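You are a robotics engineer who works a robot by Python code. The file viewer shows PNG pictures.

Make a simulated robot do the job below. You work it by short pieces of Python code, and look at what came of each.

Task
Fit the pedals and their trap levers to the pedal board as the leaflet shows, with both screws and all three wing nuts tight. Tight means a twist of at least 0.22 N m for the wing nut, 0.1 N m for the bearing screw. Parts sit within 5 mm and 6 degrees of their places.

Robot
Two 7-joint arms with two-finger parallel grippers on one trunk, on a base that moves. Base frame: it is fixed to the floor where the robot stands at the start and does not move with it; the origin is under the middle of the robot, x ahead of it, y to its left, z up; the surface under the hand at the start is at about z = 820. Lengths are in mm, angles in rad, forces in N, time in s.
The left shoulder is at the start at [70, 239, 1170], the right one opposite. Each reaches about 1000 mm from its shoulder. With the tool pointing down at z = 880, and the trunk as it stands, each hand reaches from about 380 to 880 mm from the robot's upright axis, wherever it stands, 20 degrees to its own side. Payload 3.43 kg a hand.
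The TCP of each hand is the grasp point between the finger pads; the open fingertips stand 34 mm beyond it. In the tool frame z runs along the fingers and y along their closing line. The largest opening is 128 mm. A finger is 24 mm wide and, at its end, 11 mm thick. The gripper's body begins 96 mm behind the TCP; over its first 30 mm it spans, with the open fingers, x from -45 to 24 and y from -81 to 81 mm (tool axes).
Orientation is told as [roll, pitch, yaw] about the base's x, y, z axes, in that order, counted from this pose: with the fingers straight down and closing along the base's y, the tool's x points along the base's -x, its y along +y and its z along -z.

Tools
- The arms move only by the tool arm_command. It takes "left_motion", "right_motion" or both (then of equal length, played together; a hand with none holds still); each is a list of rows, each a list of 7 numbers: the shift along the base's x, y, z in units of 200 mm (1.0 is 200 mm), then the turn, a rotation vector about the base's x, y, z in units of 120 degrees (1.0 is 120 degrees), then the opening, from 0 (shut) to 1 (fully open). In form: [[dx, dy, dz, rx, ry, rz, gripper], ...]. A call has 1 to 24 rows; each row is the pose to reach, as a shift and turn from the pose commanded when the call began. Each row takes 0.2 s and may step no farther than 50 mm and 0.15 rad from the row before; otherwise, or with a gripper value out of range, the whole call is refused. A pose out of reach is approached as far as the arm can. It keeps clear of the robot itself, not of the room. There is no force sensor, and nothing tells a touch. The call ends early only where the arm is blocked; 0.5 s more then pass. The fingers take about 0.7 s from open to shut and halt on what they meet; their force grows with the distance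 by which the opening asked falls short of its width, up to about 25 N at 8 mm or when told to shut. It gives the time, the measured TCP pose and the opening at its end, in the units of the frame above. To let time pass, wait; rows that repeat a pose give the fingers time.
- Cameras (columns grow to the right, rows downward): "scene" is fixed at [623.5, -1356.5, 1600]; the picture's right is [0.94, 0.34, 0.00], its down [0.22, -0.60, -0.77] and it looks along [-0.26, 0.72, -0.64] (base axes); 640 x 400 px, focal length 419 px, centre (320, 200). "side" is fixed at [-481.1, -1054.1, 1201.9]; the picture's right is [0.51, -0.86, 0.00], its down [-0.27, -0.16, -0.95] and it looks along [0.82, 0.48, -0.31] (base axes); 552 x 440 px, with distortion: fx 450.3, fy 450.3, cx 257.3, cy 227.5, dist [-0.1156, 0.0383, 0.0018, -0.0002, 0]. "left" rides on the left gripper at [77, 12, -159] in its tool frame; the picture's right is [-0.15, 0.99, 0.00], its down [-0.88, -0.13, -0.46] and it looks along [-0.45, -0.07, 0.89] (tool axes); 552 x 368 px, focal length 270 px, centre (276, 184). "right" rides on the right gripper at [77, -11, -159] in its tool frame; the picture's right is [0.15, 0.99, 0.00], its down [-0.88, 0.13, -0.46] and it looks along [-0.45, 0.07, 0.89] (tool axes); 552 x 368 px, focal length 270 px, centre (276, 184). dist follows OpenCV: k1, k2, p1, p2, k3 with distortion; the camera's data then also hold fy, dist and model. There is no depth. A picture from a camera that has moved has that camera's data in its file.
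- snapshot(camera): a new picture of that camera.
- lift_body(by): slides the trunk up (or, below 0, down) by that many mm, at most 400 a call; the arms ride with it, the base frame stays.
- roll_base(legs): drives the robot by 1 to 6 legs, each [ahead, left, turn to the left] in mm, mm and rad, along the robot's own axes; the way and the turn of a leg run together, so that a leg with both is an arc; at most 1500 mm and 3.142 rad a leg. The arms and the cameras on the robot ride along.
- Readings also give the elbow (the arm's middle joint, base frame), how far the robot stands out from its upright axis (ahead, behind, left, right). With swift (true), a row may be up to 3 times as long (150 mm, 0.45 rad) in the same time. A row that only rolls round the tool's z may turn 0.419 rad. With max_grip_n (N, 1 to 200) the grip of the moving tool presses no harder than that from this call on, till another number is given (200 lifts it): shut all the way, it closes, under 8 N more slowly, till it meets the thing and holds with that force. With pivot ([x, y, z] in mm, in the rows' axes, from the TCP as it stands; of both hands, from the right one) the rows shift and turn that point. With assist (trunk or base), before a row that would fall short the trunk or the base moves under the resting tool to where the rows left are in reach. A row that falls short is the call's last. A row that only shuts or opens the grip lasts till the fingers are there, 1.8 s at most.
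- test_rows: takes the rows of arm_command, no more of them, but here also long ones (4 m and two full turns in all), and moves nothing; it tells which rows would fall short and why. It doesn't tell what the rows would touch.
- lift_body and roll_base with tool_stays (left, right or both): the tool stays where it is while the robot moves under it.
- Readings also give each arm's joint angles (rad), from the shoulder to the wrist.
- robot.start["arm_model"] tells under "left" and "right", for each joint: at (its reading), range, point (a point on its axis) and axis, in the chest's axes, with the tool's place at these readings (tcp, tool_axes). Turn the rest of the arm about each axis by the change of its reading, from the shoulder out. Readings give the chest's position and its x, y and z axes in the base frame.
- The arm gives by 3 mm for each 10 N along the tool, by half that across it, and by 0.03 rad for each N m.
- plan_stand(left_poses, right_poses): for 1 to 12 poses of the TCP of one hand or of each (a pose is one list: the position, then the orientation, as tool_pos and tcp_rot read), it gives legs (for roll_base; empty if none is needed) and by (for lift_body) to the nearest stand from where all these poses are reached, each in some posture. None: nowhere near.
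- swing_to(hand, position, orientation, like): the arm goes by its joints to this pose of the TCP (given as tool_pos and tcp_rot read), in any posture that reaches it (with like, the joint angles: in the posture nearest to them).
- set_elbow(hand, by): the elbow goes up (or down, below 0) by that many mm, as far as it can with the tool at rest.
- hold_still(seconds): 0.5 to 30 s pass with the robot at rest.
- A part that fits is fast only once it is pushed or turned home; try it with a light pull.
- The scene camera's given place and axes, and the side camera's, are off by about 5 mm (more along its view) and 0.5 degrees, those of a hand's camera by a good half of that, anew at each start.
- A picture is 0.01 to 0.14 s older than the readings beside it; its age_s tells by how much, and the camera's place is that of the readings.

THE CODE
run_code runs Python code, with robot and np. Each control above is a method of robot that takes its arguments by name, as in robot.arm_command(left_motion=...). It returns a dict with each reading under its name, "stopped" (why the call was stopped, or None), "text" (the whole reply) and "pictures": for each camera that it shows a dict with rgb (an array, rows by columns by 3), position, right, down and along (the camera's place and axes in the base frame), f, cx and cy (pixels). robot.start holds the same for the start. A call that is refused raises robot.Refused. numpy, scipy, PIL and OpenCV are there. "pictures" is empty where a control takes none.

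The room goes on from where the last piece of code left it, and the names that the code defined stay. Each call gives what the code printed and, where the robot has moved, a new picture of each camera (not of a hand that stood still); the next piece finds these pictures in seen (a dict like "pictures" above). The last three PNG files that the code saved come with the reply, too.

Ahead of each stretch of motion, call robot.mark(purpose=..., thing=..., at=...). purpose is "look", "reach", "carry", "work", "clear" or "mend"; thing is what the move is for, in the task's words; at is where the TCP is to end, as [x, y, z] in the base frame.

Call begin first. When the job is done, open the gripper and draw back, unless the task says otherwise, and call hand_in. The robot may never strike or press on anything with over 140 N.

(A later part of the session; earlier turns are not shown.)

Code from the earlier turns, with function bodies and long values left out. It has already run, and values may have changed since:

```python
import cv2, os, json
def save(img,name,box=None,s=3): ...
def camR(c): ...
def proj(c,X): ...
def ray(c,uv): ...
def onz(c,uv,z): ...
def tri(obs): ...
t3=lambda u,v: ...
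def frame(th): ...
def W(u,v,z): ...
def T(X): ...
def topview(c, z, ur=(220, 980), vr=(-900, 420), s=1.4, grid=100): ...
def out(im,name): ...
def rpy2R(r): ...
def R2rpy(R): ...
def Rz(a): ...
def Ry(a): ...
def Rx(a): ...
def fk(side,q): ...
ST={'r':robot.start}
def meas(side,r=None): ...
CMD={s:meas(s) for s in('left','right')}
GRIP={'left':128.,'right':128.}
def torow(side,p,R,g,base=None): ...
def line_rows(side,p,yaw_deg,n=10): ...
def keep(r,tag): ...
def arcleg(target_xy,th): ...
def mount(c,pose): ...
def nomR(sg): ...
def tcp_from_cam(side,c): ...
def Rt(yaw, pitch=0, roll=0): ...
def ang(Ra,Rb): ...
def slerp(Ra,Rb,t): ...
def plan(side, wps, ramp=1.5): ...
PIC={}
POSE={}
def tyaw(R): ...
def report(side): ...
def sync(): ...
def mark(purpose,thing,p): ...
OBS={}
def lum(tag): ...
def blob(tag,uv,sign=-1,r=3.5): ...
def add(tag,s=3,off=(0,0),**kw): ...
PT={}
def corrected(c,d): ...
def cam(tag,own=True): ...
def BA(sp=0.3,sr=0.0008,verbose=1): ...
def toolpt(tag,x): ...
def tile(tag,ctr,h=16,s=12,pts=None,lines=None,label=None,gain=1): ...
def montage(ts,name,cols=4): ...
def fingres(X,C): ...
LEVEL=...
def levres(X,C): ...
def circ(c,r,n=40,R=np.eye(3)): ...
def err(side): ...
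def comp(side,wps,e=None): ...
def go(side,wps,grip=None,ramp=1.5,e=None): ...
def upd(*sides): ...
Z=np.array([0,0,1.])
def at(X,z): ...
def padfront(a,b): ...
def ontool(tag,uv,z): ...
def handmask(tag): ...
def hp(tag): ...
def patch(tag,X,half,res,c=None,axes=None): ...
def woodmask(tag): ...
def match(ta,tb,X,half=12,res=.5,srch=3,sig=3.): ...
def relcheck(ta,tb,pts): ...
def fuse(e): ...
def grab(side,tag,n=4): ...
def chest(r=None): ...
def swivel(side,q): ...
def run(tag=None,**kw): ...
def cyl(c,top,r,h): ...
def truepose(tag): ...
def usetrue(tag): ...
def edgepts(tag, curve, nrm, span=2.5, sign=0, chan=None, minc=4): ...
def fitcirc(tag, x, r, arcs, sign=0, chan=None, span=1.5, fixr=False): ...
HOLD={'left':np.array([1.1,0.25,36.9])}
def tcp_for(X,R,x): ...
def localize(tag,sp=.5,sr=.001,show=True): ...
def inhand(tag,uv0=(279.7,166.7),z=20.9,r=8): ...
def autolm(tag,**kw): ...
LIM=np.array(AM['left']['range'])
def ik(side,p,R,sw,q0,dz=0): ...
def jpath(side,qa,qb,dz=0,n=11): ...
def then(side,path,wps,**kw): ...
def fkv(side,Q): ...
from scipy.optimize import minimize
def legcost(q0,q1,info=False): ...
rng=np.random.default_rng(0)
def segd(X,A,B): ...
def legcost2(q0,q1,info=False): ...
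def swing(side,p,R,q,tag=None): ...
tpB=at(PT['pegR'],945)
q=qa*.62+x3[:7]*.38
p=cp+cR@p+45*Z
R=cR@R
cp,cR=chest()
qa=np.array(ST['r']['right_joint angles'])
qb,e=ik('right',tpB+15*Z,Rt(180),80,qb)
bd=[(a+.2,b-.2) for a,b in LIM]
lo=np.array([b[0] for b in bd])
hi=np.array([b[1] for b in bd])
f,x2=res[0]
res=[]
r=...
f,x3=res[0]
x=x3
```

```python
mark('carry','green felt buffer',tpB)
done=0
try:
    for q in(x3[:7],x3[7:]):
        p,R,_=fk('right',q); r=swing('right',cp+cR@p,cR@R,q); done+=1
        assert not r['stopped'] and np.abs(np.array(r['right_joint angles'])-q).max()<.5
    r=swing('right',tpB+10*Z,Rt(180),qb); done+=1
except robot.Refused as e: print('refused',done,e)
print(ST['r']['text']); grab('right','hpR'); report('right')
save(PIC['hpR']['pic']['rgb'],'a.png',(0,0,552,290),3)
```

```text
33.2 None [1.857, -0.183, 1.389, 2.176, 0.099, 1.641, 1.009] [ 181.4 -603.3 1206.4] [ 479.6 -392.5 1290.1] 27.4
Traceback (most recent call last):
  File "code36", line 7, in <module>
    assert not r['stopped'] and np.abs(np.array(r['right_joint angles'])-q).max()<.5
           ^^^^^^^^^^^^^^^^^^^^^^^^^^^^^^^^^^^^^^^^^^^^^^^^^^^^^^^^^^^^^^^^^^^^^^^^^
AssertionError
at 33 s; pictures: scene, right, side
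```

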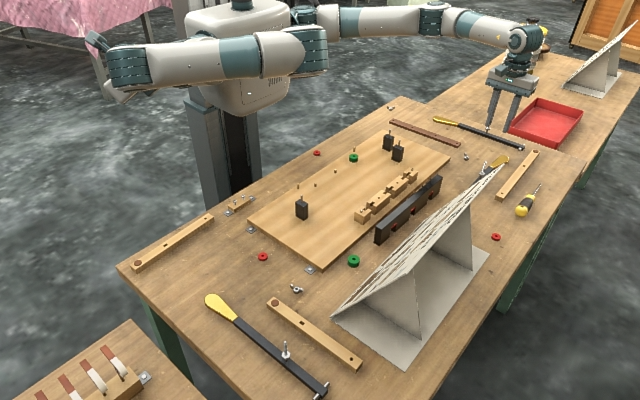

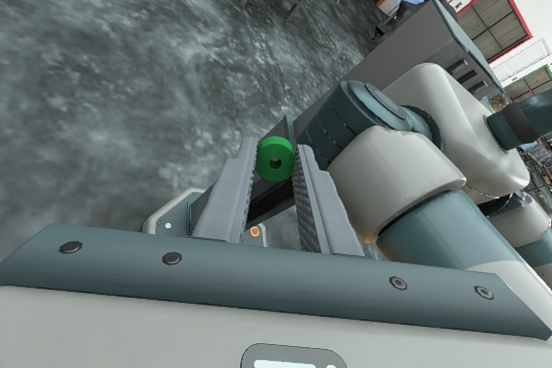

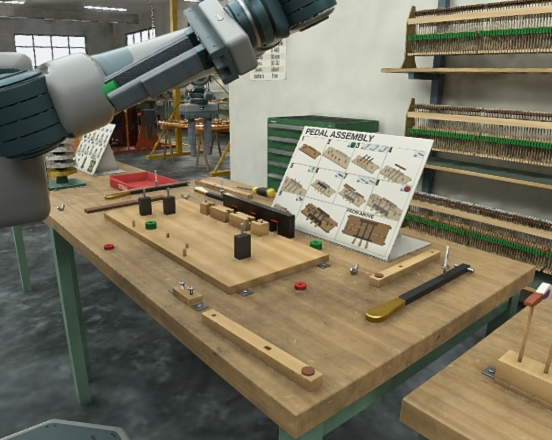

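```python
cp,cR=chest(); cpT=T(cp); qa=np.array(ST['r']['right_joint angles'])
print(legcost2(qa,qb,1),legcost2(qa,x3[7:],1)); jpath('right',qa,x3[7:],n=5)
res=[]
for k in range(8):
    x0=np.clip(x3[7:]+rng.normal(0,.15,7),lo,hi)
    r=minimize(lambda x:legcost2(qa,x)+legcost2(x,qb),x0,bounds=bd,method='SLSQP',options=dict(maxiter=80,eps=1e-3)); res.append((r.fun,r.x))
res.sort(key=lambda b:b[0]); f,x2=res[0]; x=x2
print(round(f),np.round(x,2).tolist(),legcost2(qa,x,1),legcost2(x,qb,1)); jpath('right',qa,x,n=5); jpath('right',x,qb,n=5)
p,R,_=fk('right',x2)
for sw in range(-180,180,20):
    q,e=ik('right',cp+cR@p,cR@R,sw,x2)
    if e<1e-3: print(sw,np.round(q,2).tolist(),(fk('right',q)[2][3]+cpT).round(),legcost2(qa,q,1),legcost2(q,qb,1))
```

```text
{'dev': 354, 'sink': 0, 'L': 1022, 'elmin': 1248, 'pen': 240, 'self': 157} {'dev': 125, 'sink': 0, 'L': 368, 'elmin': 1057, 'pen': 0, 'self': 0}
   0.0 tcp [ 176. -601. 1209.] z-axis [-0.78, 0.44, -0.45] elbow [ 480. -391. 1294.] wrist [ 359. -706. 1315.]
   0.2 tcp [ 132. -614. 1267.] z-axis [-0.7, 0.6, -0.4] elbow [ 489. -534. 1193.] wrist [ 296. -755. 1361.]
   0.5 tcp [ 150. -579. 1324.] z-axis [-0.66, 0.66, -0.36] elbow [ 432. -661. 1103.] wrist [ 305. -736. 1408.]
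   0.8 tcp [ 229. -535. 1320.] z-axis [-0.66, 0.7, -0.27] elbow [ 327. -764. 1058.] wrist [ 385. -699. 1385.]
   1.0 tcp [ 303. -526. 1226.] z-axis [-0.65, 0.74, -0.14] elbow [ 207. -833. 1075.] wrist [ 457. -701. 1259.]
906 [0.63, 1.19, -0.0, 2.1, -0.29, 1.75, 0.27] {'dev': 109, 'sink': 0, 'L': 339, 'elmin': 1030, 'pen': 0, 'self': 0} {'dev': 39, 'sink': 0, 'L': 381, 'elmin': 1047, 'pen': 0, 'self': 0}
   0.0 tcp [ 176. -601. 1209.] z-axis [-0.78, 0.44, -0.45] elbow [ 480. -391. 1294.] wrist [ 359. -706. 1315.]
   0.2 tcp [ 133. -605. 1258.] z-axis [-0.68, 0.66, -0.31] elbow [ 490. -533. 1176.] wrist [ 295. -761. 1331.]
   0.5 tcp [ 154. -570. 1305.] z-axis [-0.55, 0.79, -0.26] elbow [ 425. -662. 1074.] wrist [ 284. -756. 1367.]
   0.8 tcp [ 227. -528. 1290.] z-axis [-0.48, 0.82, -0.31] elbow [ 312. -764. 1029.] wrist [ 340. -722. 1364.]
   1.0 tcp [ 288. -519. 1195.] z-axis [-0.51, 0.78, -0.36] elbow [ 192. -834. 1058.] wrist [ 409. -702. 1281.]
   0.0 tcp [ 288. -519. 1195.] z-axis [-0.51, 0.78, -0.36] elbow [ 192. -834. 1058.] wrist [ 409. -702. 1281.]
   0.2 tcp [ 341. -431. 1131.] z-axis [-0.52, 0.69, -0.5] elbow [ 278. -793. 1047.] wrist [ 463. -595. 1250.]
   0.5 tcp [ 368. -342. 1073.] z-axis [-0.47, 0.52, -0.71] elbow [ 363. -739. 1080.] wrist [ 479. -465. 1241.]
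   0.8 tcp [ 386. -283. 1014.] z-axis [-0.3, 0.28, -0.91] elbow [ 427. -676. 1150.] wrist [ 457. -349. 1229.]
   1.0 tcp [ 420. -277.  964.] z-axis [0.0, 0.0, -1.0] elbow [ 457. -610. 1247.] wrist [ 420. -277. 1200.]
40 [-0.1, 2.4, -0.29, 2.1, 0.14, 1.62, -1.18] [ 132. -733. 1472.] {'dev': 147, 'sink': 0, 'L': 496, 'elmin': 1064, 'pen': 0, 'self': 13} {'dev': 158, 'sink': 17, 'L': 546, 'elmin': 1093, 'pen': 7, 'self': 13}
60 [-0.01, 2.14, -0.13, 2.1, 0.04, 1.59, -0.86] [ 106. -800. 1394.] {'dev': 138, 'sink': 0, 'L': 469, 'elmin': 1052, 'pen': 0, 'self': 8} {'dev': 121, 'sink': 5, 'L': 474, 'elmin': 1085, 'pen': 0, 'self': 7}
80 [0.0, 1.87, 0.09, 2.1, -0.07, 1.6, -0.53] [ 104. -845. 1297.] {'dev': 121, 'sink': 0, 'L': 425, 'elmin': 1028, 'pen': 2, 'self': 0} {'dev': 86, 'sink': 0, 'L': 425, 'elmin': 1068, 'pen': 0, 'self': 0}
100 [2.19, 1.51, -1.88, 2.1, -0.18, 1.64, -0.2] [ 125. -862. 1194.] {'dev': 251, 'sink': 0, 'L': 652, 'elmin': 1194, 'pen': 91, 'self': 89} {'dev': 47, 'sink': 0, 'L': 376, 'elmin': 1194, 'pen': 0, 'self': 0}
120 [0.66, 1.31, -0.13, 2.1, -0.26, 1.71, 0.12] [ 168. -849. 1098.] {'dev': 122, 'sink': 0, 'L': 372, 'elmin': 1053, 'pen': 0, 'self': 6} {'dev': 25, 'sink': 0, 'L': 372, 'elmin': 1069, 'pen': 0, 'self': 0}
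140 [0.65, 1.04, 0.1, 2.1, -0.32, 1.8, 0.44] [ 227. -808. 1019.] {'dev': 98, 'sink': 0, 'L': 308, 'elmin': 1008, 'pen': 22, 'self': 0} {'dev': 58, 'sink': 0, 'L': 397, 'elmin': 1018, 'pen': 12, 'self': 1}
160 [0.73, 0.78, 0.27, 2.1, -0.34, 1.91, 0.77] [ 295. -744.  968.] {'dev': 79, 'sink': 0, 'L': 258, 'elmin': 968, 'pen': 62, 'self': 6} {'dev': 98, 'sink': 0, 'L': 438, 'elmin': 968, 'pen': 62, 'self': 7}
at 33 s; pictures: none, as the robot has not moved
```

```python
mark('carry','green felt buffer',tpB)
done=0
try:
    p,R,_=fk('right',x2); r=swing('right',cp+cR@p,cR@R,x2); done+=1
    q=np.array(r['right_joint angles']); lc=legcost2(q,qb,1); print(swivel('right',q)[0],lc)
    assert not r['stopped'] and swivel('right',q)[0]>30 and lc['dev']<190
    r=swing('right',tpB+10*Z,Rt(180),qb); done+=1
except robot.Refused as e: print('refused',done,e)
print(ST['r']['text']); grab('right','hpR'); report('right')
save(PIC['hpR']['pic']['rgb'],'a.png',(0,0,552,290),3)
```

```text
refused 0 it found no way there; nothing moved
time: 33.2
left_tool_pos: [763.6, -94.7, 998.6]
left_tcp_rot: [0.0, 0.0, 1.187]
left_grip_width: 44.2
left_joint angles: [1.679, 0.712, -1.569, 1.094, -1.532, 1.669, -1.183]
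left_elbow: [495.7, 114.5, 1206.5]
right_tool_pos: [-57.8, -627.3, 1206.4]
right_tcp_rot: [0.824, 0.858, 0.056]
right_grip_width: 27.4
right_joint angles: [1.857, -0.183, 1.389, 2.176, 0.099, 1.641, 1.009]
right_elbow: [297.6, -543.6, 1290.1]
trunk travel left (down, up): [-646.0, 294.0]
robot x, y, heading: [-75.0, -183.4, -0.388]
stands out: [807.0, 299.0, 563.0, 567.0]
chest position: [-68.6, -186.1, 1167.0]
chest axes: [[0.9262, -0.3771, -0.0043], [0.3771, 0.9262, -0.0006], [0.0043, -0.001, 1.0]]
right tcp [182.07, -603.43, 1205.88] rot [47.13, 49.17, 25.18] | err [1.42, -0.04, 0.1] [-0.26, 0.04, 0.0] | grip 27.4 q [1.86, -0.18, 1.39, 2.18, 0.1, 1.64, 1.01] t 33.2
at 33 s; pictures: scene, side, a.png
```

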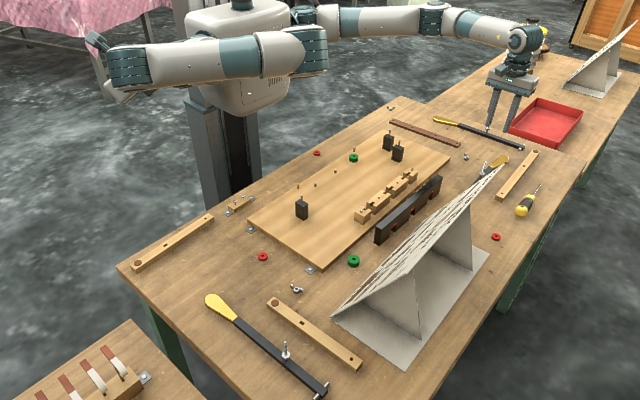

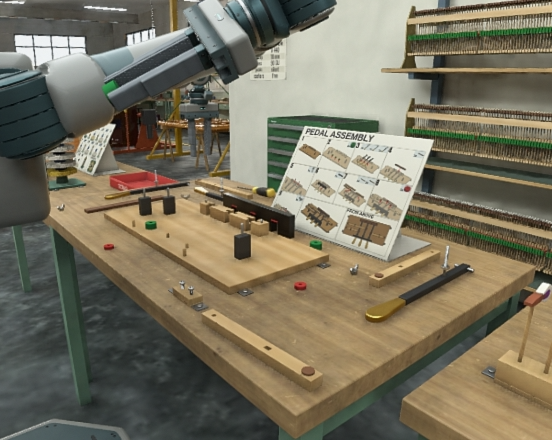

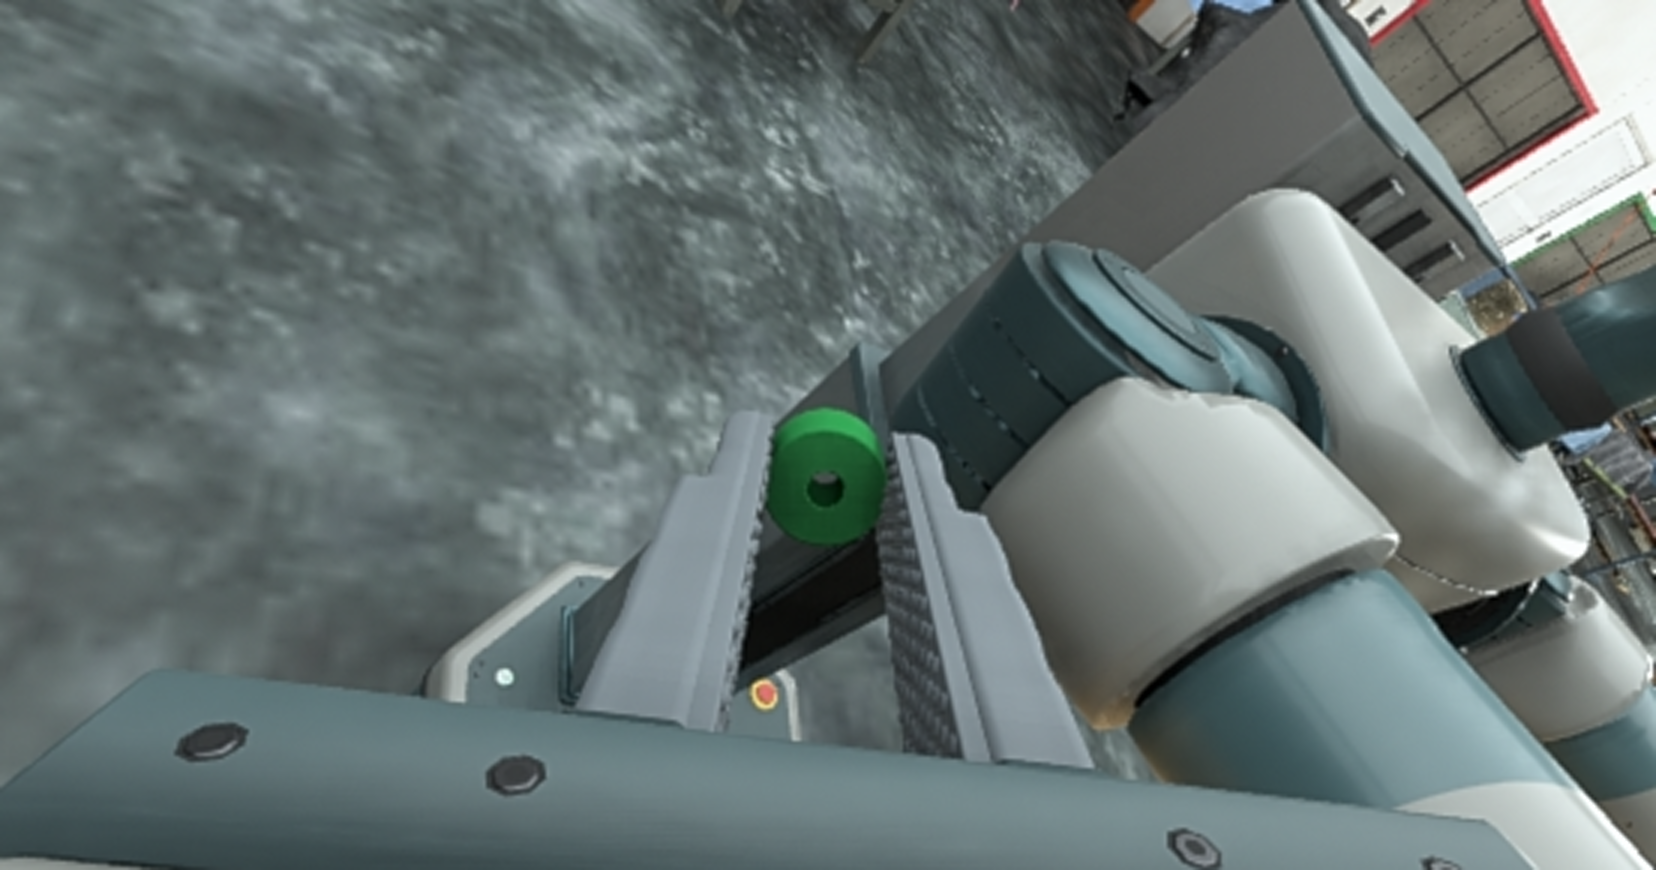

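```python
p,R=POSE['right']
q=qa.copy()
for sw in list(range(-60,-181,-15))+list(range(165,60,-15)):
    q,e=ik('right',p,R,sw,q); print(sw,np.round(q,2).tolist(),round(e,3),(fk('right',q)[2][3]+cpT).round(),legcost2(q,qb,1))
print(swivel('right',qa)[0])
t=robot.test_rows(right_motion=[torow('right',*x) for x in plan('right',[dict(p=cp+cR@fk('right',x2)[0],R=cR@fk('right',x2)[1])])]); print(t['text'])
t=robot.test_rows(right_motion=[torow('right',*x) for x in plan('right',[dict(p=tpB,R=Rt(180))])][::-2][::-1]); print(t['text'])
```

```text
-60 [2.2, -0.18, 1.74, 2.16, 0.01, 1.63, 1.44] 0.0 [ 421. -390. 1415.] {'dev': 388, 'sink': 0, 'L': 1150, 'elmin': 1248, 'pen': 258, 'self': 128}
-75 [1.99, -0.2, 1.54, 2.16, 0.07, 1.64, 1.19] 0.0 [ 461. -384. 1344.] {'dev': 372, 'sink': 0, 'L': 1078, 'elmin': 1248, 'pen': 252, 'self': 134}
-90 [1.79, -0.17, 1.34, 2.16, 0.13, 1.66, 0.94] 0.0 [ 488. -395. 1268.] {'dev': 350, 'sink': 0, 'L': 1004, 'elmin': 1248, 'pen': 235, 'self': 152}
-105 [1.59, -0.1, 1.14, 2.16, 0.18, 1.7, 0.69] 0.0 [ 501. -421. 1192.] {'dev': 323, 'sink': 0, 'L': 931, 'elmin': 1192, 'pen': 211, 'self': 157}
-120 [1.41, -0.0, 0.97, 2.16, 0.22, 1.75, 0.44] 0.0 [ 498. -462. 1121.] {'dev': 294, 'sink': 0, 'L': 859, 'elmin': 1121, 'pen': 179, 'self': 160}
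-135 [1.26, 0.12, 0.81, 2.16, 0.24, 1.81, 0.19] 0.0 [ 481. -513. 1060.] {'dev': 262, 'sink': 0, 'L': 788, 'elmin': 1060, 'pen': 138, 'self': 162}
-150 [1.12, 0.27, 0.68, 2.16, 0.25, 1.87, -0.06] 0.0 [ 449. -572. 1014.] {'dev': 227, 'sink': 0, 'L': 721, 'elmin': 1014, 'pen': 107, 'self': 151}
-165 [0.99, 0.44, 0.55, 2.16, 0.25, 1.93, -0.32] 0.0 [ 406. -634.  984.] {'dev': 191, 'sink': 0, 'L': 658, 'elmin': 984, 'pen': 84, 'self': 141}
-180 [0.88, 0.62, 0.45, 2.16, 0.22, 1.99, -0.58] 0.0 [ 354. -696.  974.] {'dev': 153, 'sink': 0, 'L': 601, 'elmin': 974, 'pen': 56, 'self': 133}
165 [0.78, 0.76, 0.37, 2.17, 0.2, 2.01, -0.79] 0.032 [ 307. -739.  975.] {'dev': 123, 'sink': 0, 'L': 563, 'elmin': 975, 'pen': 55, 'self': 127}
150 [0.67, 0.9, 0.32, 2.17, 0.16, 2.01, -1.0] 0.073 [ 257. -778.  985.] {'dev': 95, 'sink': 0, 'L': 532, 'elmin': 985, 'pen': 45, 'self': 119}
135 [0.5, 1.1, 0.3, 2.17, 0.1, 2.01, -1.3] 0.108 [ 190. -822. 1021.] {'dev': 59, 'sink': 0, 'L': 499, 'elmin': 1014, 'pen': 16, 'self': 106}
120 [-0.03, 1.42, 0.59, 2.17, -0.03, 2.01, -1.78] 0.136 [  98. -862. 1122.] {'dev': 33, 'sink': 0, 'L': 487, 'elmin': 1017, 'pen': 13, 'self': 84}
105 [-1.15, 1.5, 1.6, 2.17, -0.07, 2.01, -1.96] 0.128 [  74. -866. 1170.] {'dev': 88, 'sink': 0, 'L': 545, 'elmin': 953, 'pen': 77, 'self': 74}
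90 [-1.15, 1.51, 1.57, 2.17, -0.06, 2.01, -1.97] 0.166 [  77. -866. 1171.] {'dev': 88, 'sink': 0, 'L': 543, 'elmin': 954, 'pen': 76, 'self': 78}
75 [-1.15, 1.51, 1.53, 2.17, -0.05, 2.01, -1.98] 0.303 [  80. -866. 1171.] {'dev': 88, 'sink': 0, 'L': 540, 'elmin': 954, 'pen': 76, 'self': 82}
-85.26018591724032
every row is in reach
right hand would fall short: row 5, 6, 7, 8, 9, 10, 11, 12 (row 5: the arm would meet the robot's body; short by 40.0 mm and 0.262 rad; another posture of the arm reaches the last pose; with assist the robot looks for a place from which the rows are in reach)
at 33 s; pictures: scene, side
```

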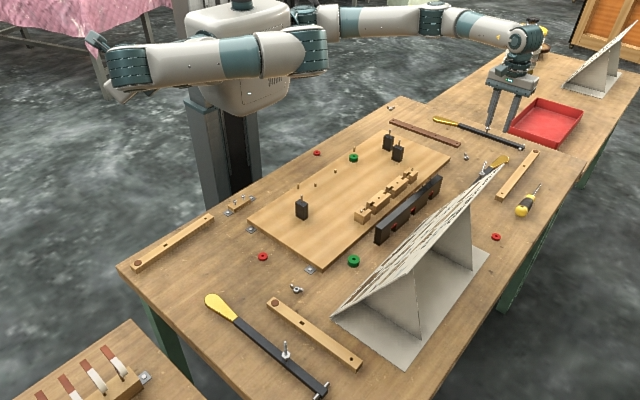

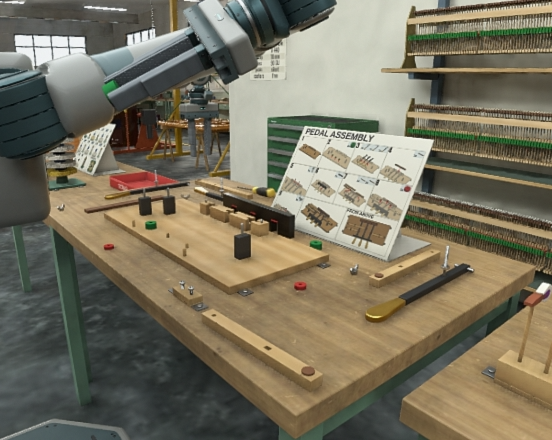

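```python
cands=[]
for k in range(6000):
    q=np.clip(np.array([1.0,1.0,-.4,1.9,-.3,1.5,.9])+rng.normal(0,1,7)*[.4,.3,.5,.25,.4,.25,.3],lo,hi)
    a=legcost2(qa,q,1)
    if a['pen'] or a['self']: continue
    b=legcost2(q,qb,1)
    if b['pen'] or b['self']: continue
    p,R,pts=fk('right',q)
    if pts[5][2]+cpT[2]<1270: continue
    cands.append((a['L']+b['L'],q,a,b,swivel('right',q)[0]))
cands.sort(key=lambda c:c[0]); print(len(cands))
mark('carry','green felt buffer',tpB)
for Ln,q,a,b,sw in cands[:12]:
    p,R,pts=fk('right',q); print(Ln,np.round(q,2).tolist(),round(sw),(p+cpT).round(),(pts[3]+cpT).round(),a['dev'],a['elmin'])
    try: r=swing('right',cp+cR@p,cR@R,q); print(swivel('right',r['right_joint angles'])[0]); break
    except robot.Refused as e: print('   ',e)
```

```text
386
751 [0.81, 1.36, -0.09, 2.09, -0.18, 1.75, 0.89] 126 [ 261. -534. 1249.] [ 162. -854. 1129.] 119 1086
    it found no way there; nothing moved
771 [0.82, 1.07, 0.08, 1.99, -0.17, 1.75, 0.48] 145 [ 285. -538. 1276.] [ 244. -812. 1052.] 106 1045
    it found no way there; nothing moved
776 [0.76, 1.43, 0.17, 2.09, -0.26, 1.74, 0.95] 135 [ 248. -546. 1278.] [ 132. -861. 1152.] 112 1084
    it found no way there; nothing moved
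784 [0.94, 1.22, -0.21, 2.0, -0.12, 1.75, 0.68] 130 [ 285. -530. 1272.] [ 216. -836. 1105.] 127 1091
    it found no way there; nothing moved
790 [0.92, 0.98, -0.01, 1.96, -0.14, 1.75, 0.4] 147 [ 294. -527. 1288.] [ 283. -791. 1049.] 110 1048
    it found no way there; nothing moved
808 [0.53, 1.5, -0.14, 1.91, -0.01, 1.75, 1.02] 109 [ 304. -575. 1249.] [ 118. -863. 1154.] 125 1057
    it found no way there; nothing moved
810 [0.86, 1.03, 0.43, 2.0, -0.21, 1.75, 0.83] 167 [ 234. -571. 1318.] [ 249. -811. 1055.] 84 1048
    it found no way there; nothing moved
812 [0.59, 1.34, 0.32, 2.16, -0.73, 1.75, 1.11] 137 [ 336. -562. 1206.] [ 147. -856. 1113.] 124 1046
43.1 None [0.78, 1.862, -0.295, 2.169, -0.52, 1.361, 0.616] [ 335.3 -562.4 1204.6] [  12.7 -850.1 1270. ] 27.3
99.38097628681528
at 43 s; pictures: scene, right, side
```

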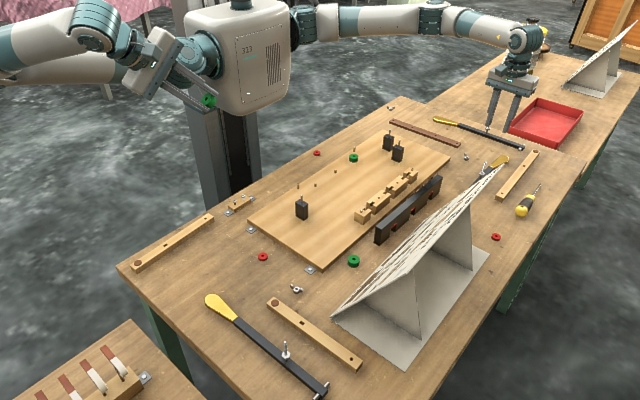

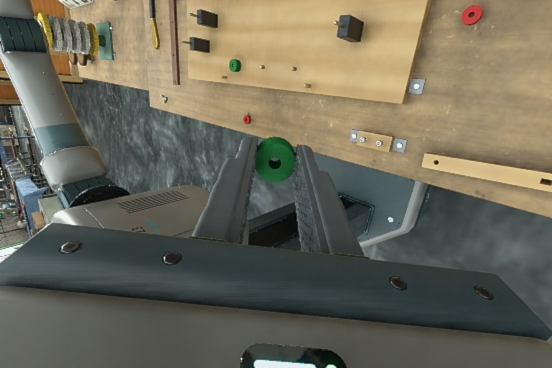

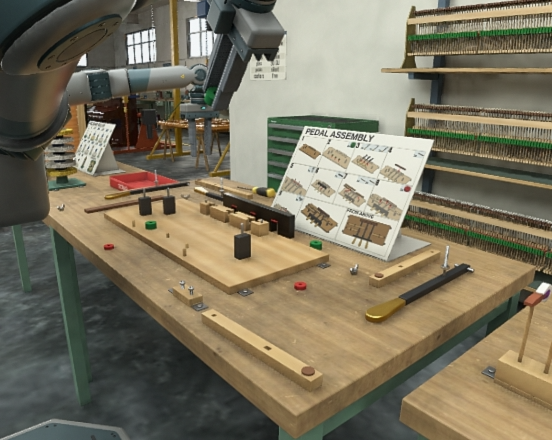

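```python
grab('right','sw2'); report('right'); upd('right')
mark('carry','green felt buffer',tpB)
r=run('hpR',right=go('right',[dict(p=tpB,R=Rt(180))]))
print(swivel('right',r['right_joint angles']))
save(PIC['hpR']['pic']['rgb'],'a.png',(0,0,552,290),3)
```

```text
right tcp [335.94, -562.43, 1204.28] rot [-43.14, 2.91, 173.96] | err [1.14, -0.03, -0.72] [-0.14, 0.12, -0.29] | grip 27.3 q [0.78, 1.86, -0.3, 2.17, -0.52, 1.36, 0.62] t 43.1
right tcp [420.0, -276.05, 944.76] rot [-0.17, 0.15, -179.76] | err [0.48, 0.56, -0.96] [0.03, -0.02, -0.05] | grip 27.3 q [1.54, 0.48, -1.46, 2.31, -1.54, 1.66, 1.82] t 48.5
(np.float64(94.32809114512547), array([  66. , -237.8,    0.9]), array([ 460. , -408.8,   -7. ]), array([407.5, -76. ,  23.1]))
at 48 s; pictures: scene, right, side, a.png
```

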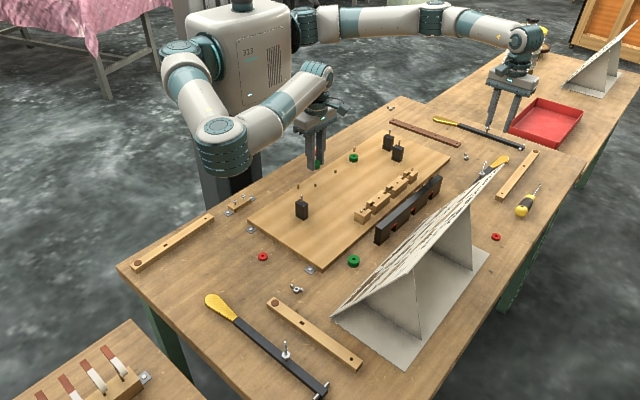

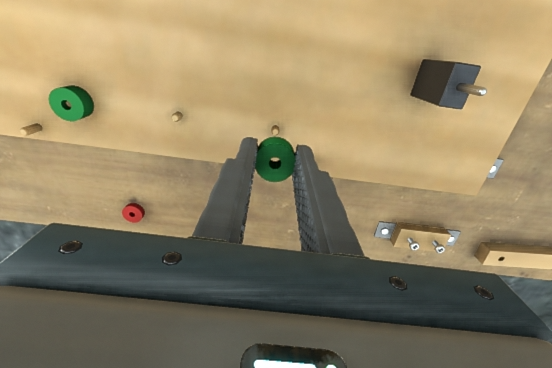

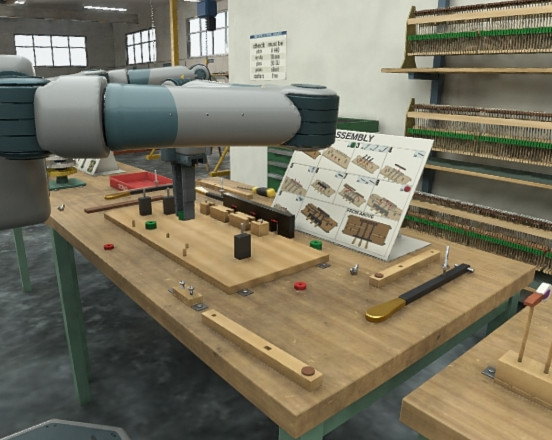

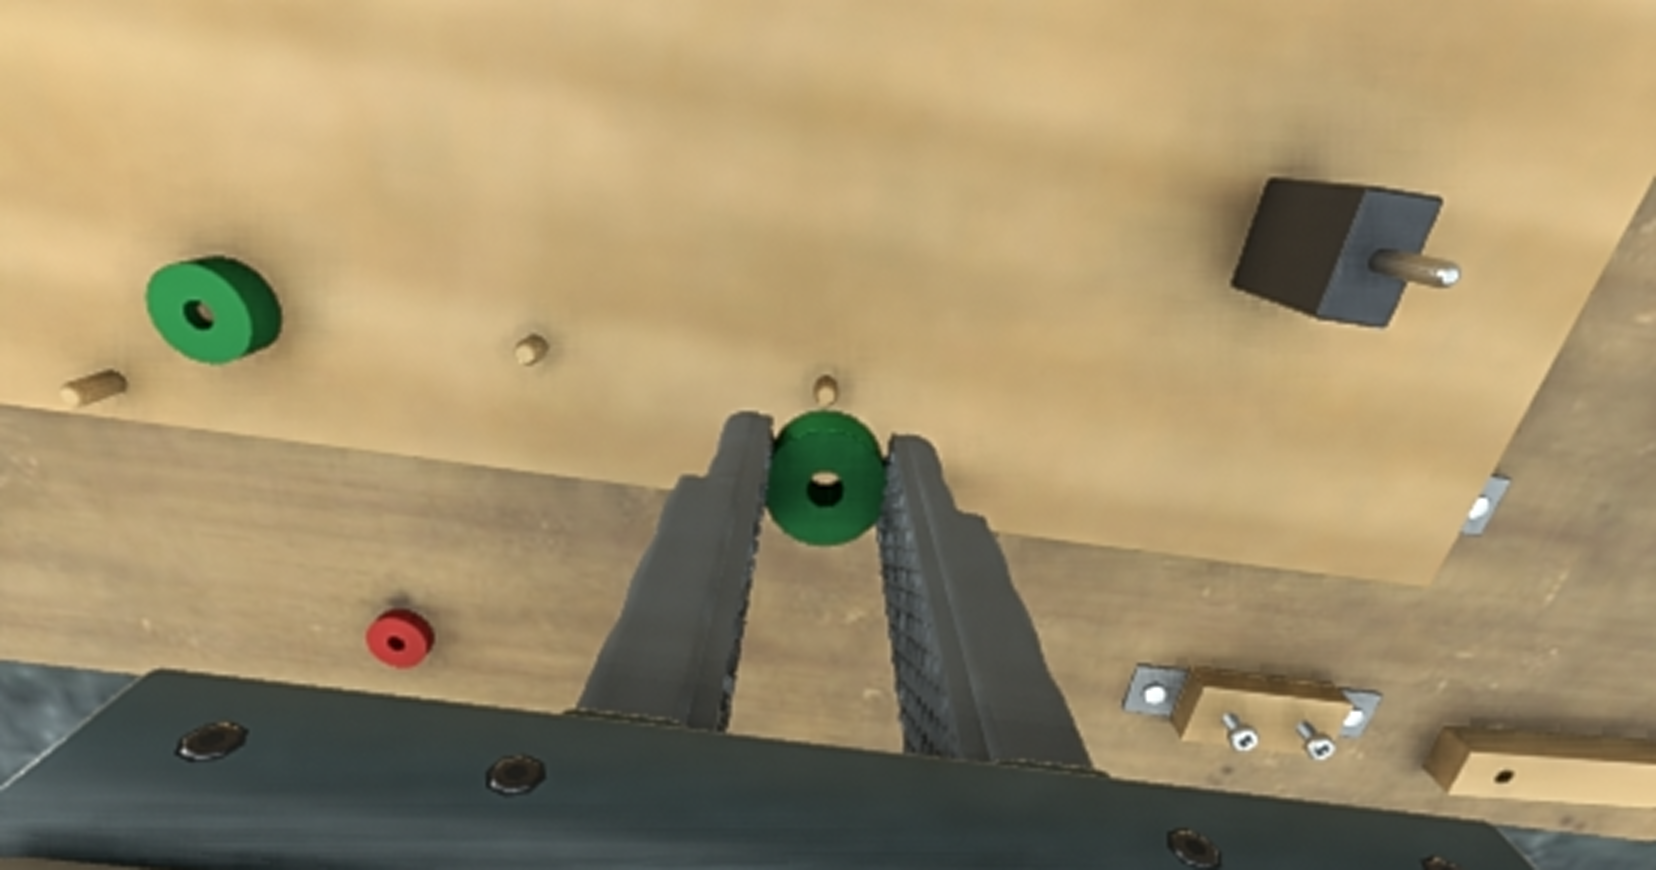

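```python
add('hpR',R1=(396,643,-4),hb2=(1154,694,5),Cr=(1504,776,-4),cFR=(1432,585),pinR=(1448,274),pegM=(528,353),pegR=(825,395),dowL=(71,397),GL=(198,314),sc1=(1243,739),sc2=(1321,748))
add('sw0',s=1,bFR=(34.5,78,6),hb1=(138,120,4.5),Cr=(174.5,89,-4),cFR=(67.5,101.5),sc2=(129.5,148),sc1=(120.5,165))
add('sw2',s=1,R2=(472,15,-4),bFR=(416,86,3.5),hb1=(400.5,145,3.5),Cr=(437.5,162,-3),Cs=(545,181,-4.5),cFR=(402.5,103),R1=(246.5,119.5),GL=(233,65.5),pinR=(337.5,22))
add('hL1',Ar=(464,47,-5.5),bBL=(1164,207,6),N2=(1001,331,-3.5),cap0=(1163,445,-3.5),cap1=(1367,407,-3.7),cap2=(1613,360,-4),cBL=(1096,185))
add('hp1_r',sc2=(768,712)); add('start_r',sc2=(817,336),sc1=(868,366))
OBS.pop(('start_r','dowR'))
LEVEL.append(['sc1','sc2'])
BA(sp=.5,sr=.001)
ts=[]
for tag,n in(('hpR','pegR'),('hpR','pegM'),('hpR','sc1'),('hpR','sc2'),('hpR','pinR'),('hpR','GL'),('sw0','sc2'),('sw0','sc1')):
    c=cam(tag); X=PT[n]; ts.append(tile(tag,proj(c,X)[0],h=12,s=18,pts=proj(c,[X]),lines=cyl(c,at(X,848),3.5,12) if n[:3]=='peg' else None,label=tag+' '+n))
montage(ts,'a.png')
zr=19.9
for t in('m2','hpR'):
    rgb=PIC[t]['pic']['rgb'].astype('f')
    print(t,'top rim',fitcirc(t,[.5,0,zr],15,[(125,236)],chan=rgb[...,0].copy(),sign=1,fixr=True),'bottom rim',fitcirc(t,[.5,0,zr+16],15,[(-55,56)],chan=rgb[...,0].copy(),sign=1,fixr=True),'hole',fitcirc(t,[.5,0,zr],4,[(70,290)],sign=1))
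```

```text
blob off sw2 R2 [-1.1 -1. ]
blob off sw2 hb1 [-1.7  0.2]
blob off sw2 Cr [-1.7  0. ]
cost 219.6 dof 272
left [-2.17, -0.87, 1.49] [-0.17, 0.2, -0.09] sd [0.26, 0.32, 0.39] [0.08, 0.06, 0.05]
right [0.26, 1.25, 2.6] [0.22, -0.1, 0.06] sd [0.24, 0.29, 0.36] [0.07, 0.05, 0.04]
scene [0.14, -0.12, -6.05] [-0.73, -0.59, 0.69] sd [1.67, 2.48, 1.05] [0.12, 0.08, 0.05]
side [0.98, 0.86, 2.76] [-0.48, 0.12, -0.09] sd [1.09, 1.37, 1.29] [0.09, 0.07, 0.07]
  gripG_l [0.36, 0.44, 0.24] [0.02, -0.03, 0.02]
  gripG_r [-0.2, 0.07, -0.24] [0.0, 0.02, 0.01]
  hL1 [-0.21, -0.35, -0.02] [-0.03, 0.01, -0.01]
  hovG_l [0.33, -0.13, 0.09] [-0.01, -0.01, -0.01]
  hovG_r [-0.05, 0.23, 0.4] [0.02, -0.01, -0.01]
  hp1_l [0.18, 0.09, 0.31] [0.01, -0.0, 0.01]
  hp1_r [0.86, -0.17, 0.51] [-0.01, -0.05, -0.0]
  hpR [0.42, 0.18, 0.42] [0.02, -0.03, -0.03]
  lp1 [0.04, 0.23, -0.15] [0.01, 0.0, -0.03]
  lp2 [0.14, -0.02, -0.2] [-0.0, -0.01, -0.0]
  stand_l [0.38, -0.12, 0.2] [-0.03, -0.01, 0.02]
  stand_r [0.36, 0.11, -0.04] [0.01, -0.04, 0.01]
  start_l [-0.08, 0.49, -0.05] [0.06, 0.0, -0.0]
  start_r [-0.54, -0.0, 0.42] [0.0, 0.08, -0.02]
  sw0 [-0.35, 0.32, -0.16] [0.02, 0.03, 0.02]
  sw2 [-0.4, 0.14, -0.96] [-0.01, -0.01, 0.0]
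Ap [841.7, 379.3, 840.1]; Ar [852.2, 76.8, 837.8]; As [845.5, 266.6, 837.8]; Bp [641.6, -654.9, 840.1]; Br [850.0, -646.0, 837.8]; Bs [720.3, -651.3, 837.7]; Cp [312.2, -796.1, 840.0]; Cr [297.4, -587.7, 837.8]; Cs [306.5, -717.4, 837.8]; G1 [417.5, -744.2, 836.2]; G2 [687.6, -430.2, 836.2]; G3 [646.0, 312.6, 836.2]; GL [416.1, -82.4, 847.6]; N1 [643.5, -588.9, 829.2]; N2 [678.3, 199.5, 829.2]; R1 [287.3, -121.6, 828.1]; R2 [507.6, -570.1, 828.2]; bBL [614.0, 163.2, 825.1]; bBR [622.0, -521.3, 825.1]; bFR [408.6, -523.5, 825.2]; cBL [643.2, 151.6, 835.9]; cBR [652.9, -507.5, 835.9]; cFL [370.8, 147.5, 835.8]; cFR [379.4, -513.0, 835.7]; cap0 [613.1, 257.0, 830.5]; cap1 [530.9, 252.4, 830.5]; cap2 [436.2, 247.2, 830.5]; cap3 [353.9, 242.6, 830.5]; cpL [613.0, -48.9, 874.6]; dowR [390.3, -318.4, 852.8]; hb1 [308.8, -522.0, 825.2]; hb2 [307.6, -433.6, 825.1]; pegL [417.9, -87.1, 845.4]; pegM [419.1, -181.8, 845.4]; pegR [420.3, -276.5, 845.4]; pinLB [521.2, 9.9, 914.2]; pinLF [461.1, 44.2, 914.2]; pinR [487.6, -405.3, 914.2]; sc1 [307.2, -462.0, 848.4]; sc2 [308.2, -494.0, 848.4]; shL [613.5, -131.5, 869.4]; shR [614.8, -226.8, 869.5]; tFR [259.6, -832.6, 819.6]
  big stand_l cFR [-1.6  0.3]
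  big start_r cFR [-1.8 -0.1]
  big sw0 cFR [-1.6  4. ]
  big sw2 Cr [-1.8 -0. ]
  big sw2 pinR [-2.3 -0.3]
m2 top rim (array([ 0.8, -0.2, 19.9]), np.float64(14.999954583296264), 0.1) bottom rim (array([-0.1, -0.2, 35.9]), np.float64(14.99994382237479), 0.12) hole (array([ 0.3, -0.1, 19.9]), np.float64(4.2711263213591435), 0.07)
hpR top rim (array([ 0.6, -0.1, 19.9]), np.float64(14.999958376273822), 0.11) bottom rim (array([-0.4, -0.1, 35.9]), np.float64(14.999955313993471), 0.09) hole (array([ 0.2, -0.1, 19.9]), np.float64(4.303941558858195), 0.08)
at 48 s; pictures: a.png
```

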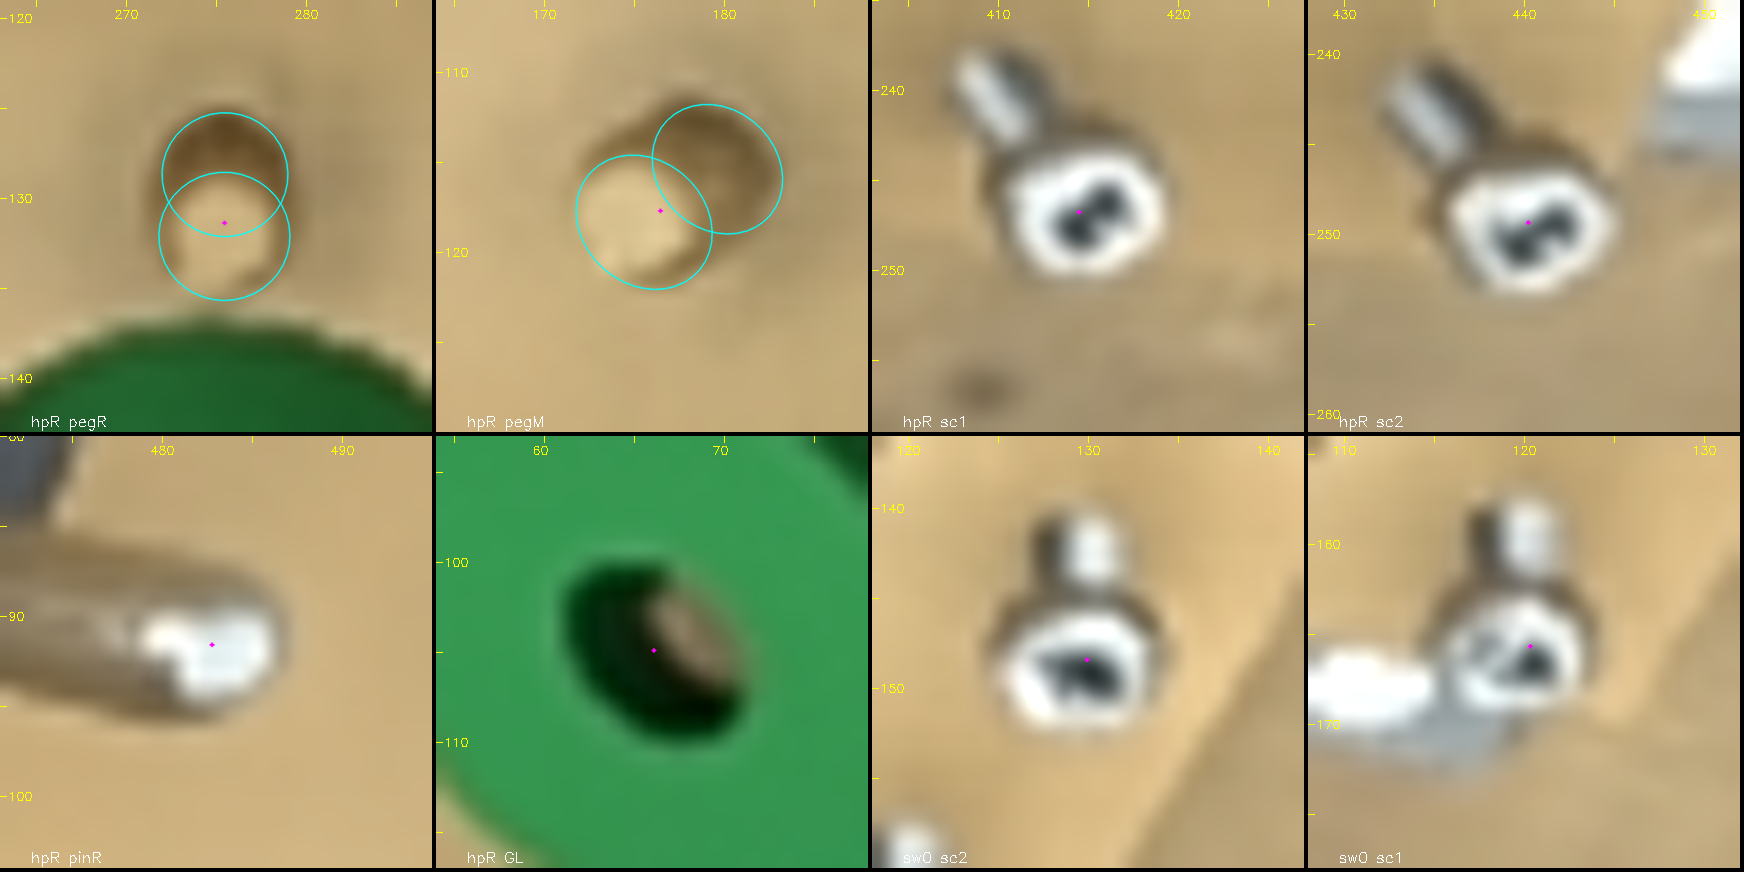

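```python
for k in[('sw0','cFR'),('sw2','pinR'),('sw2','GL'),('sw2','cFR')]: OBS.pop(k)
autolm('sw2',R2=-4,hb1=3.5,Cr=-3,R1=-2)
PT.pop('GL'); BA(sp=.5,sr=.001,verbose=0)
PT['GL']=onz(cam('hpR'),blob('hpR',(66.2,104.9),-1,7),852); print(T(PT['GL']),T(PT['pegR']),T(PT['pegM']))
usetrue('hpR'); HOLD['right']=np.array([.2,-.1,35.9])
R=Rt(180); tp=tcp_for(at(PT['pegR'],851),R,HOLD['right'])
mark('carry','green felt buffer',tp-15*Z)
r=run('rp1',right=go('right',[dict(p=tp+25*Z,R=R,v=30,b=10),dict(p=tp,v=12)]))
autolm('rp1',R1=-4.5,hb2=5.5,pegM=5,GL=-8)
localize('rp1'); p,R=POSE['right']; print(T(p+R@HOLD['right'])-T(PT['pegR']))
def showlm(tag,name='a.png',s=3,names=None):
    im=cv2.resize(PIC[tag]['pic']['rgb'][:290],None,fx=s,fy=s,interpolation=cv2.INTER_CUBIC); c=cam(tag)
    for n in names or PT:
        if (PT[n]-c['position'])@c['along']>50:
            q=proj(c,PT[n])[0]*s-.5
            if 0<q[0]<552*s and 0<q[1]<290*s:
                cv2.circle(im,(int(q[0]*16),int(q[1]*16)),24,(255,0,255),-1,cv2.LINE_AA,4); cv2.putText(im,n,(int(q[0])+10,int(q[1])-10),0,.45,(0,255,255),1)
    out(im,name)
showlm('rp1')
```

```text
cost 143.0 dof 265
left [-2.17, -0.84, 1.41] [-0.17, 0.2, -0.09] sd [0.26, 0.32, 0.38] [0.08, 0.06, 0.05]
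right [0.29, 1.26, 2.57] [0.21, -0.1, 0.04] sd [0.23, 0.28, 0.36] [0.06, 0.05, 0.04]
scene [0.59, -0.17, -6.46] [-0.73, -0.57, 0.69] sd [1.67, 2.46, 1.04] [0.12, 0.08, 0.05]
side [1.0, 1.16, 2.44] [-0.51, 0.12, -0.09] sd [1.09, 1.36, 1.28] [0.09, 0.07, 0.07]
[416.9 -84.8 852. ] [ 420.4 -276.4  845.5] [ 419.1 -181.8  845.5]
right tcp [420.71, -276.88, 887.35] rot [0.04, -0.13, -179.76] | err [0.71, -0.33, -0.76] [-0.05, 0.13, 0.2] | grip 27.3 q [1.44, 0.49, -1.54, 2.3, -1.68, 1.63, 1.8] t 49.8
lost R1
rp1 dp [0.24, 0.41, -0.26] [0.04, 0.02, -0.06] {'hb2': [-0.4, 1.4], 'pegM': [2.6, -0.7], 'GL': [-0.2, 0.1]}
[ 0.1 -0.6  6.4]
at 50 s; pictures: scene, right, side, a.png
```

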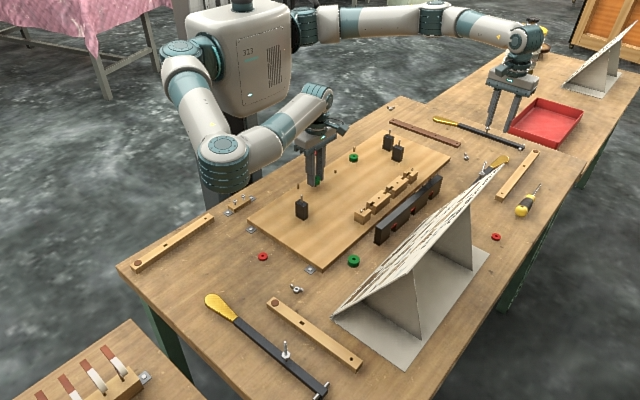

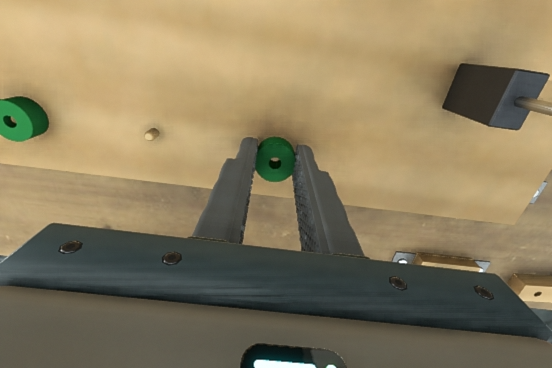

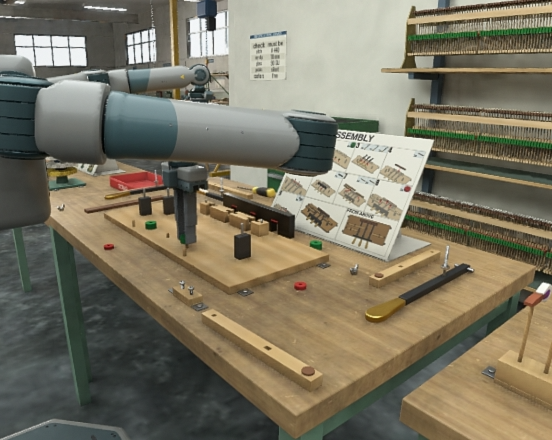

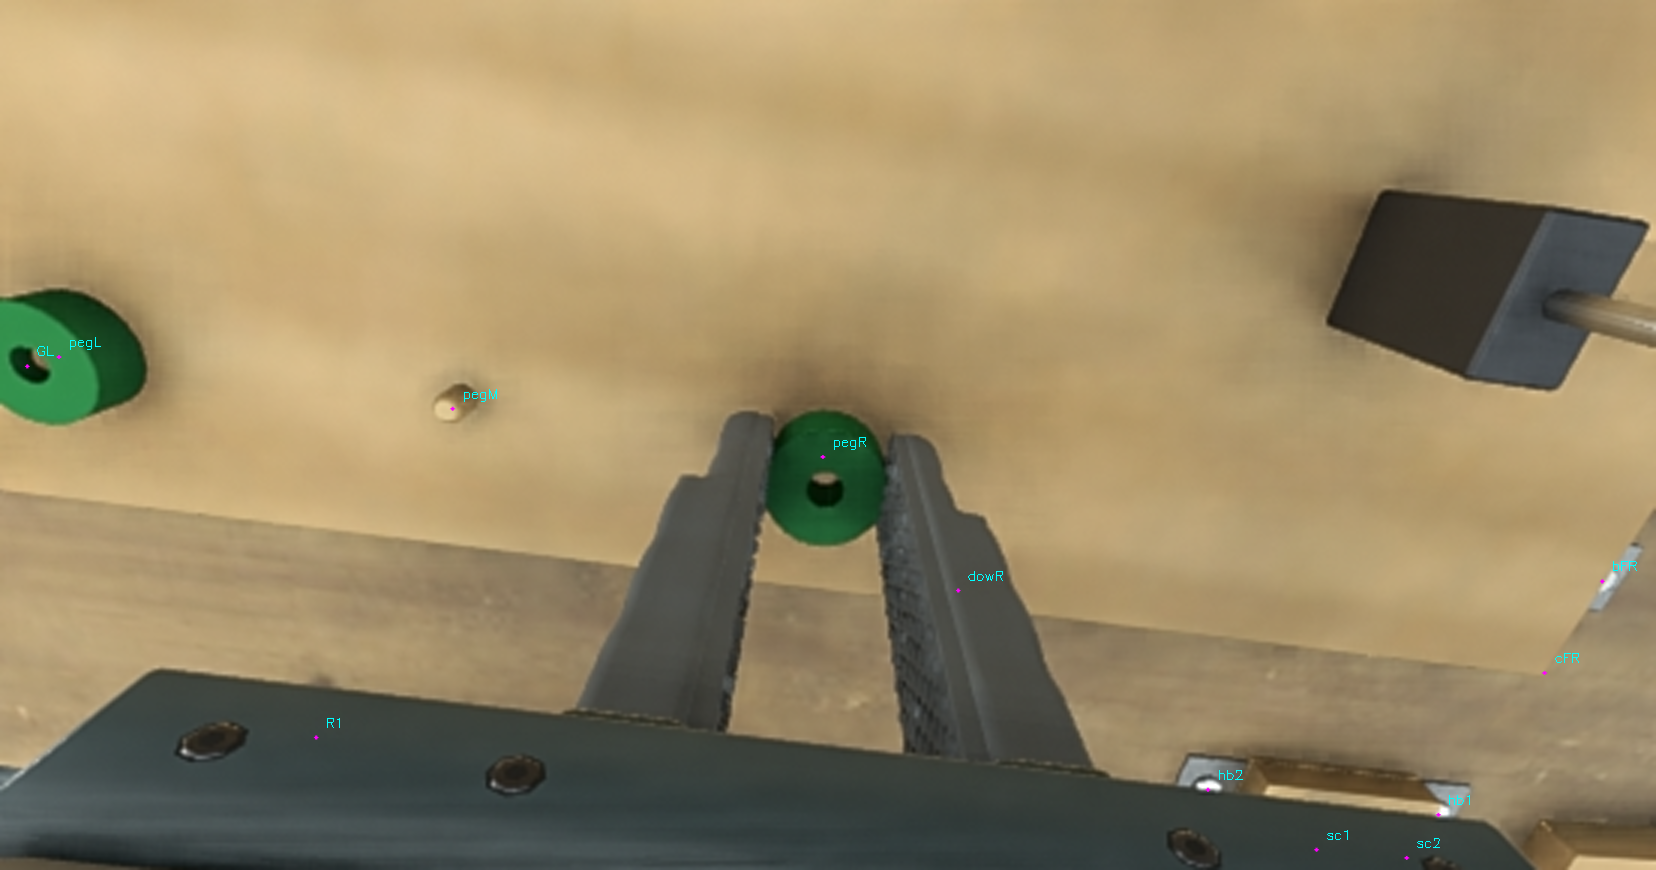

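```python
for k in[('rp1','pegM'),('rp1','hb2')]: OBS.pop(k)
def fixed(tag,n=4):
    k='scene' if tag.startswith('scene') else 'side'
    cs=[robot.snapshot(camera=k)['pictures'][k] for i in range(n)]; c=dict(cs[-1]); c['rgb']=np.mean([x['rgb'] for x in cs],0).round().astype('uint8'); PIC[tag]=dict(cam=k,pic=c)
fixed('scene2'); fixed('side2')
ts=[]
for tag in('hpR','rp1','sw2','side2','scene2'):
    c=cam(tag); X=at(PT['pegL'],852); h=30 if tag in('hpR','rp1') else 14
    ts.append(tile(tag,proj(c,X-8*Z)[0],h=h,s=420//(2*h),lines=cyl(c,X,15,16)+[proj(c,circ(X,4.2))]))
c=cam('side2'); X=at(PT['G2'],836); ts.append(tile('side2',proj(c,X-8*Z)[0],h=14,s=15,lines=cyl(c,X,15,16)+[proj(c,circ(X,4.2))]))
montage(ts,'a.png',3)
```

```text
at 50 s; pictures: a.png
```

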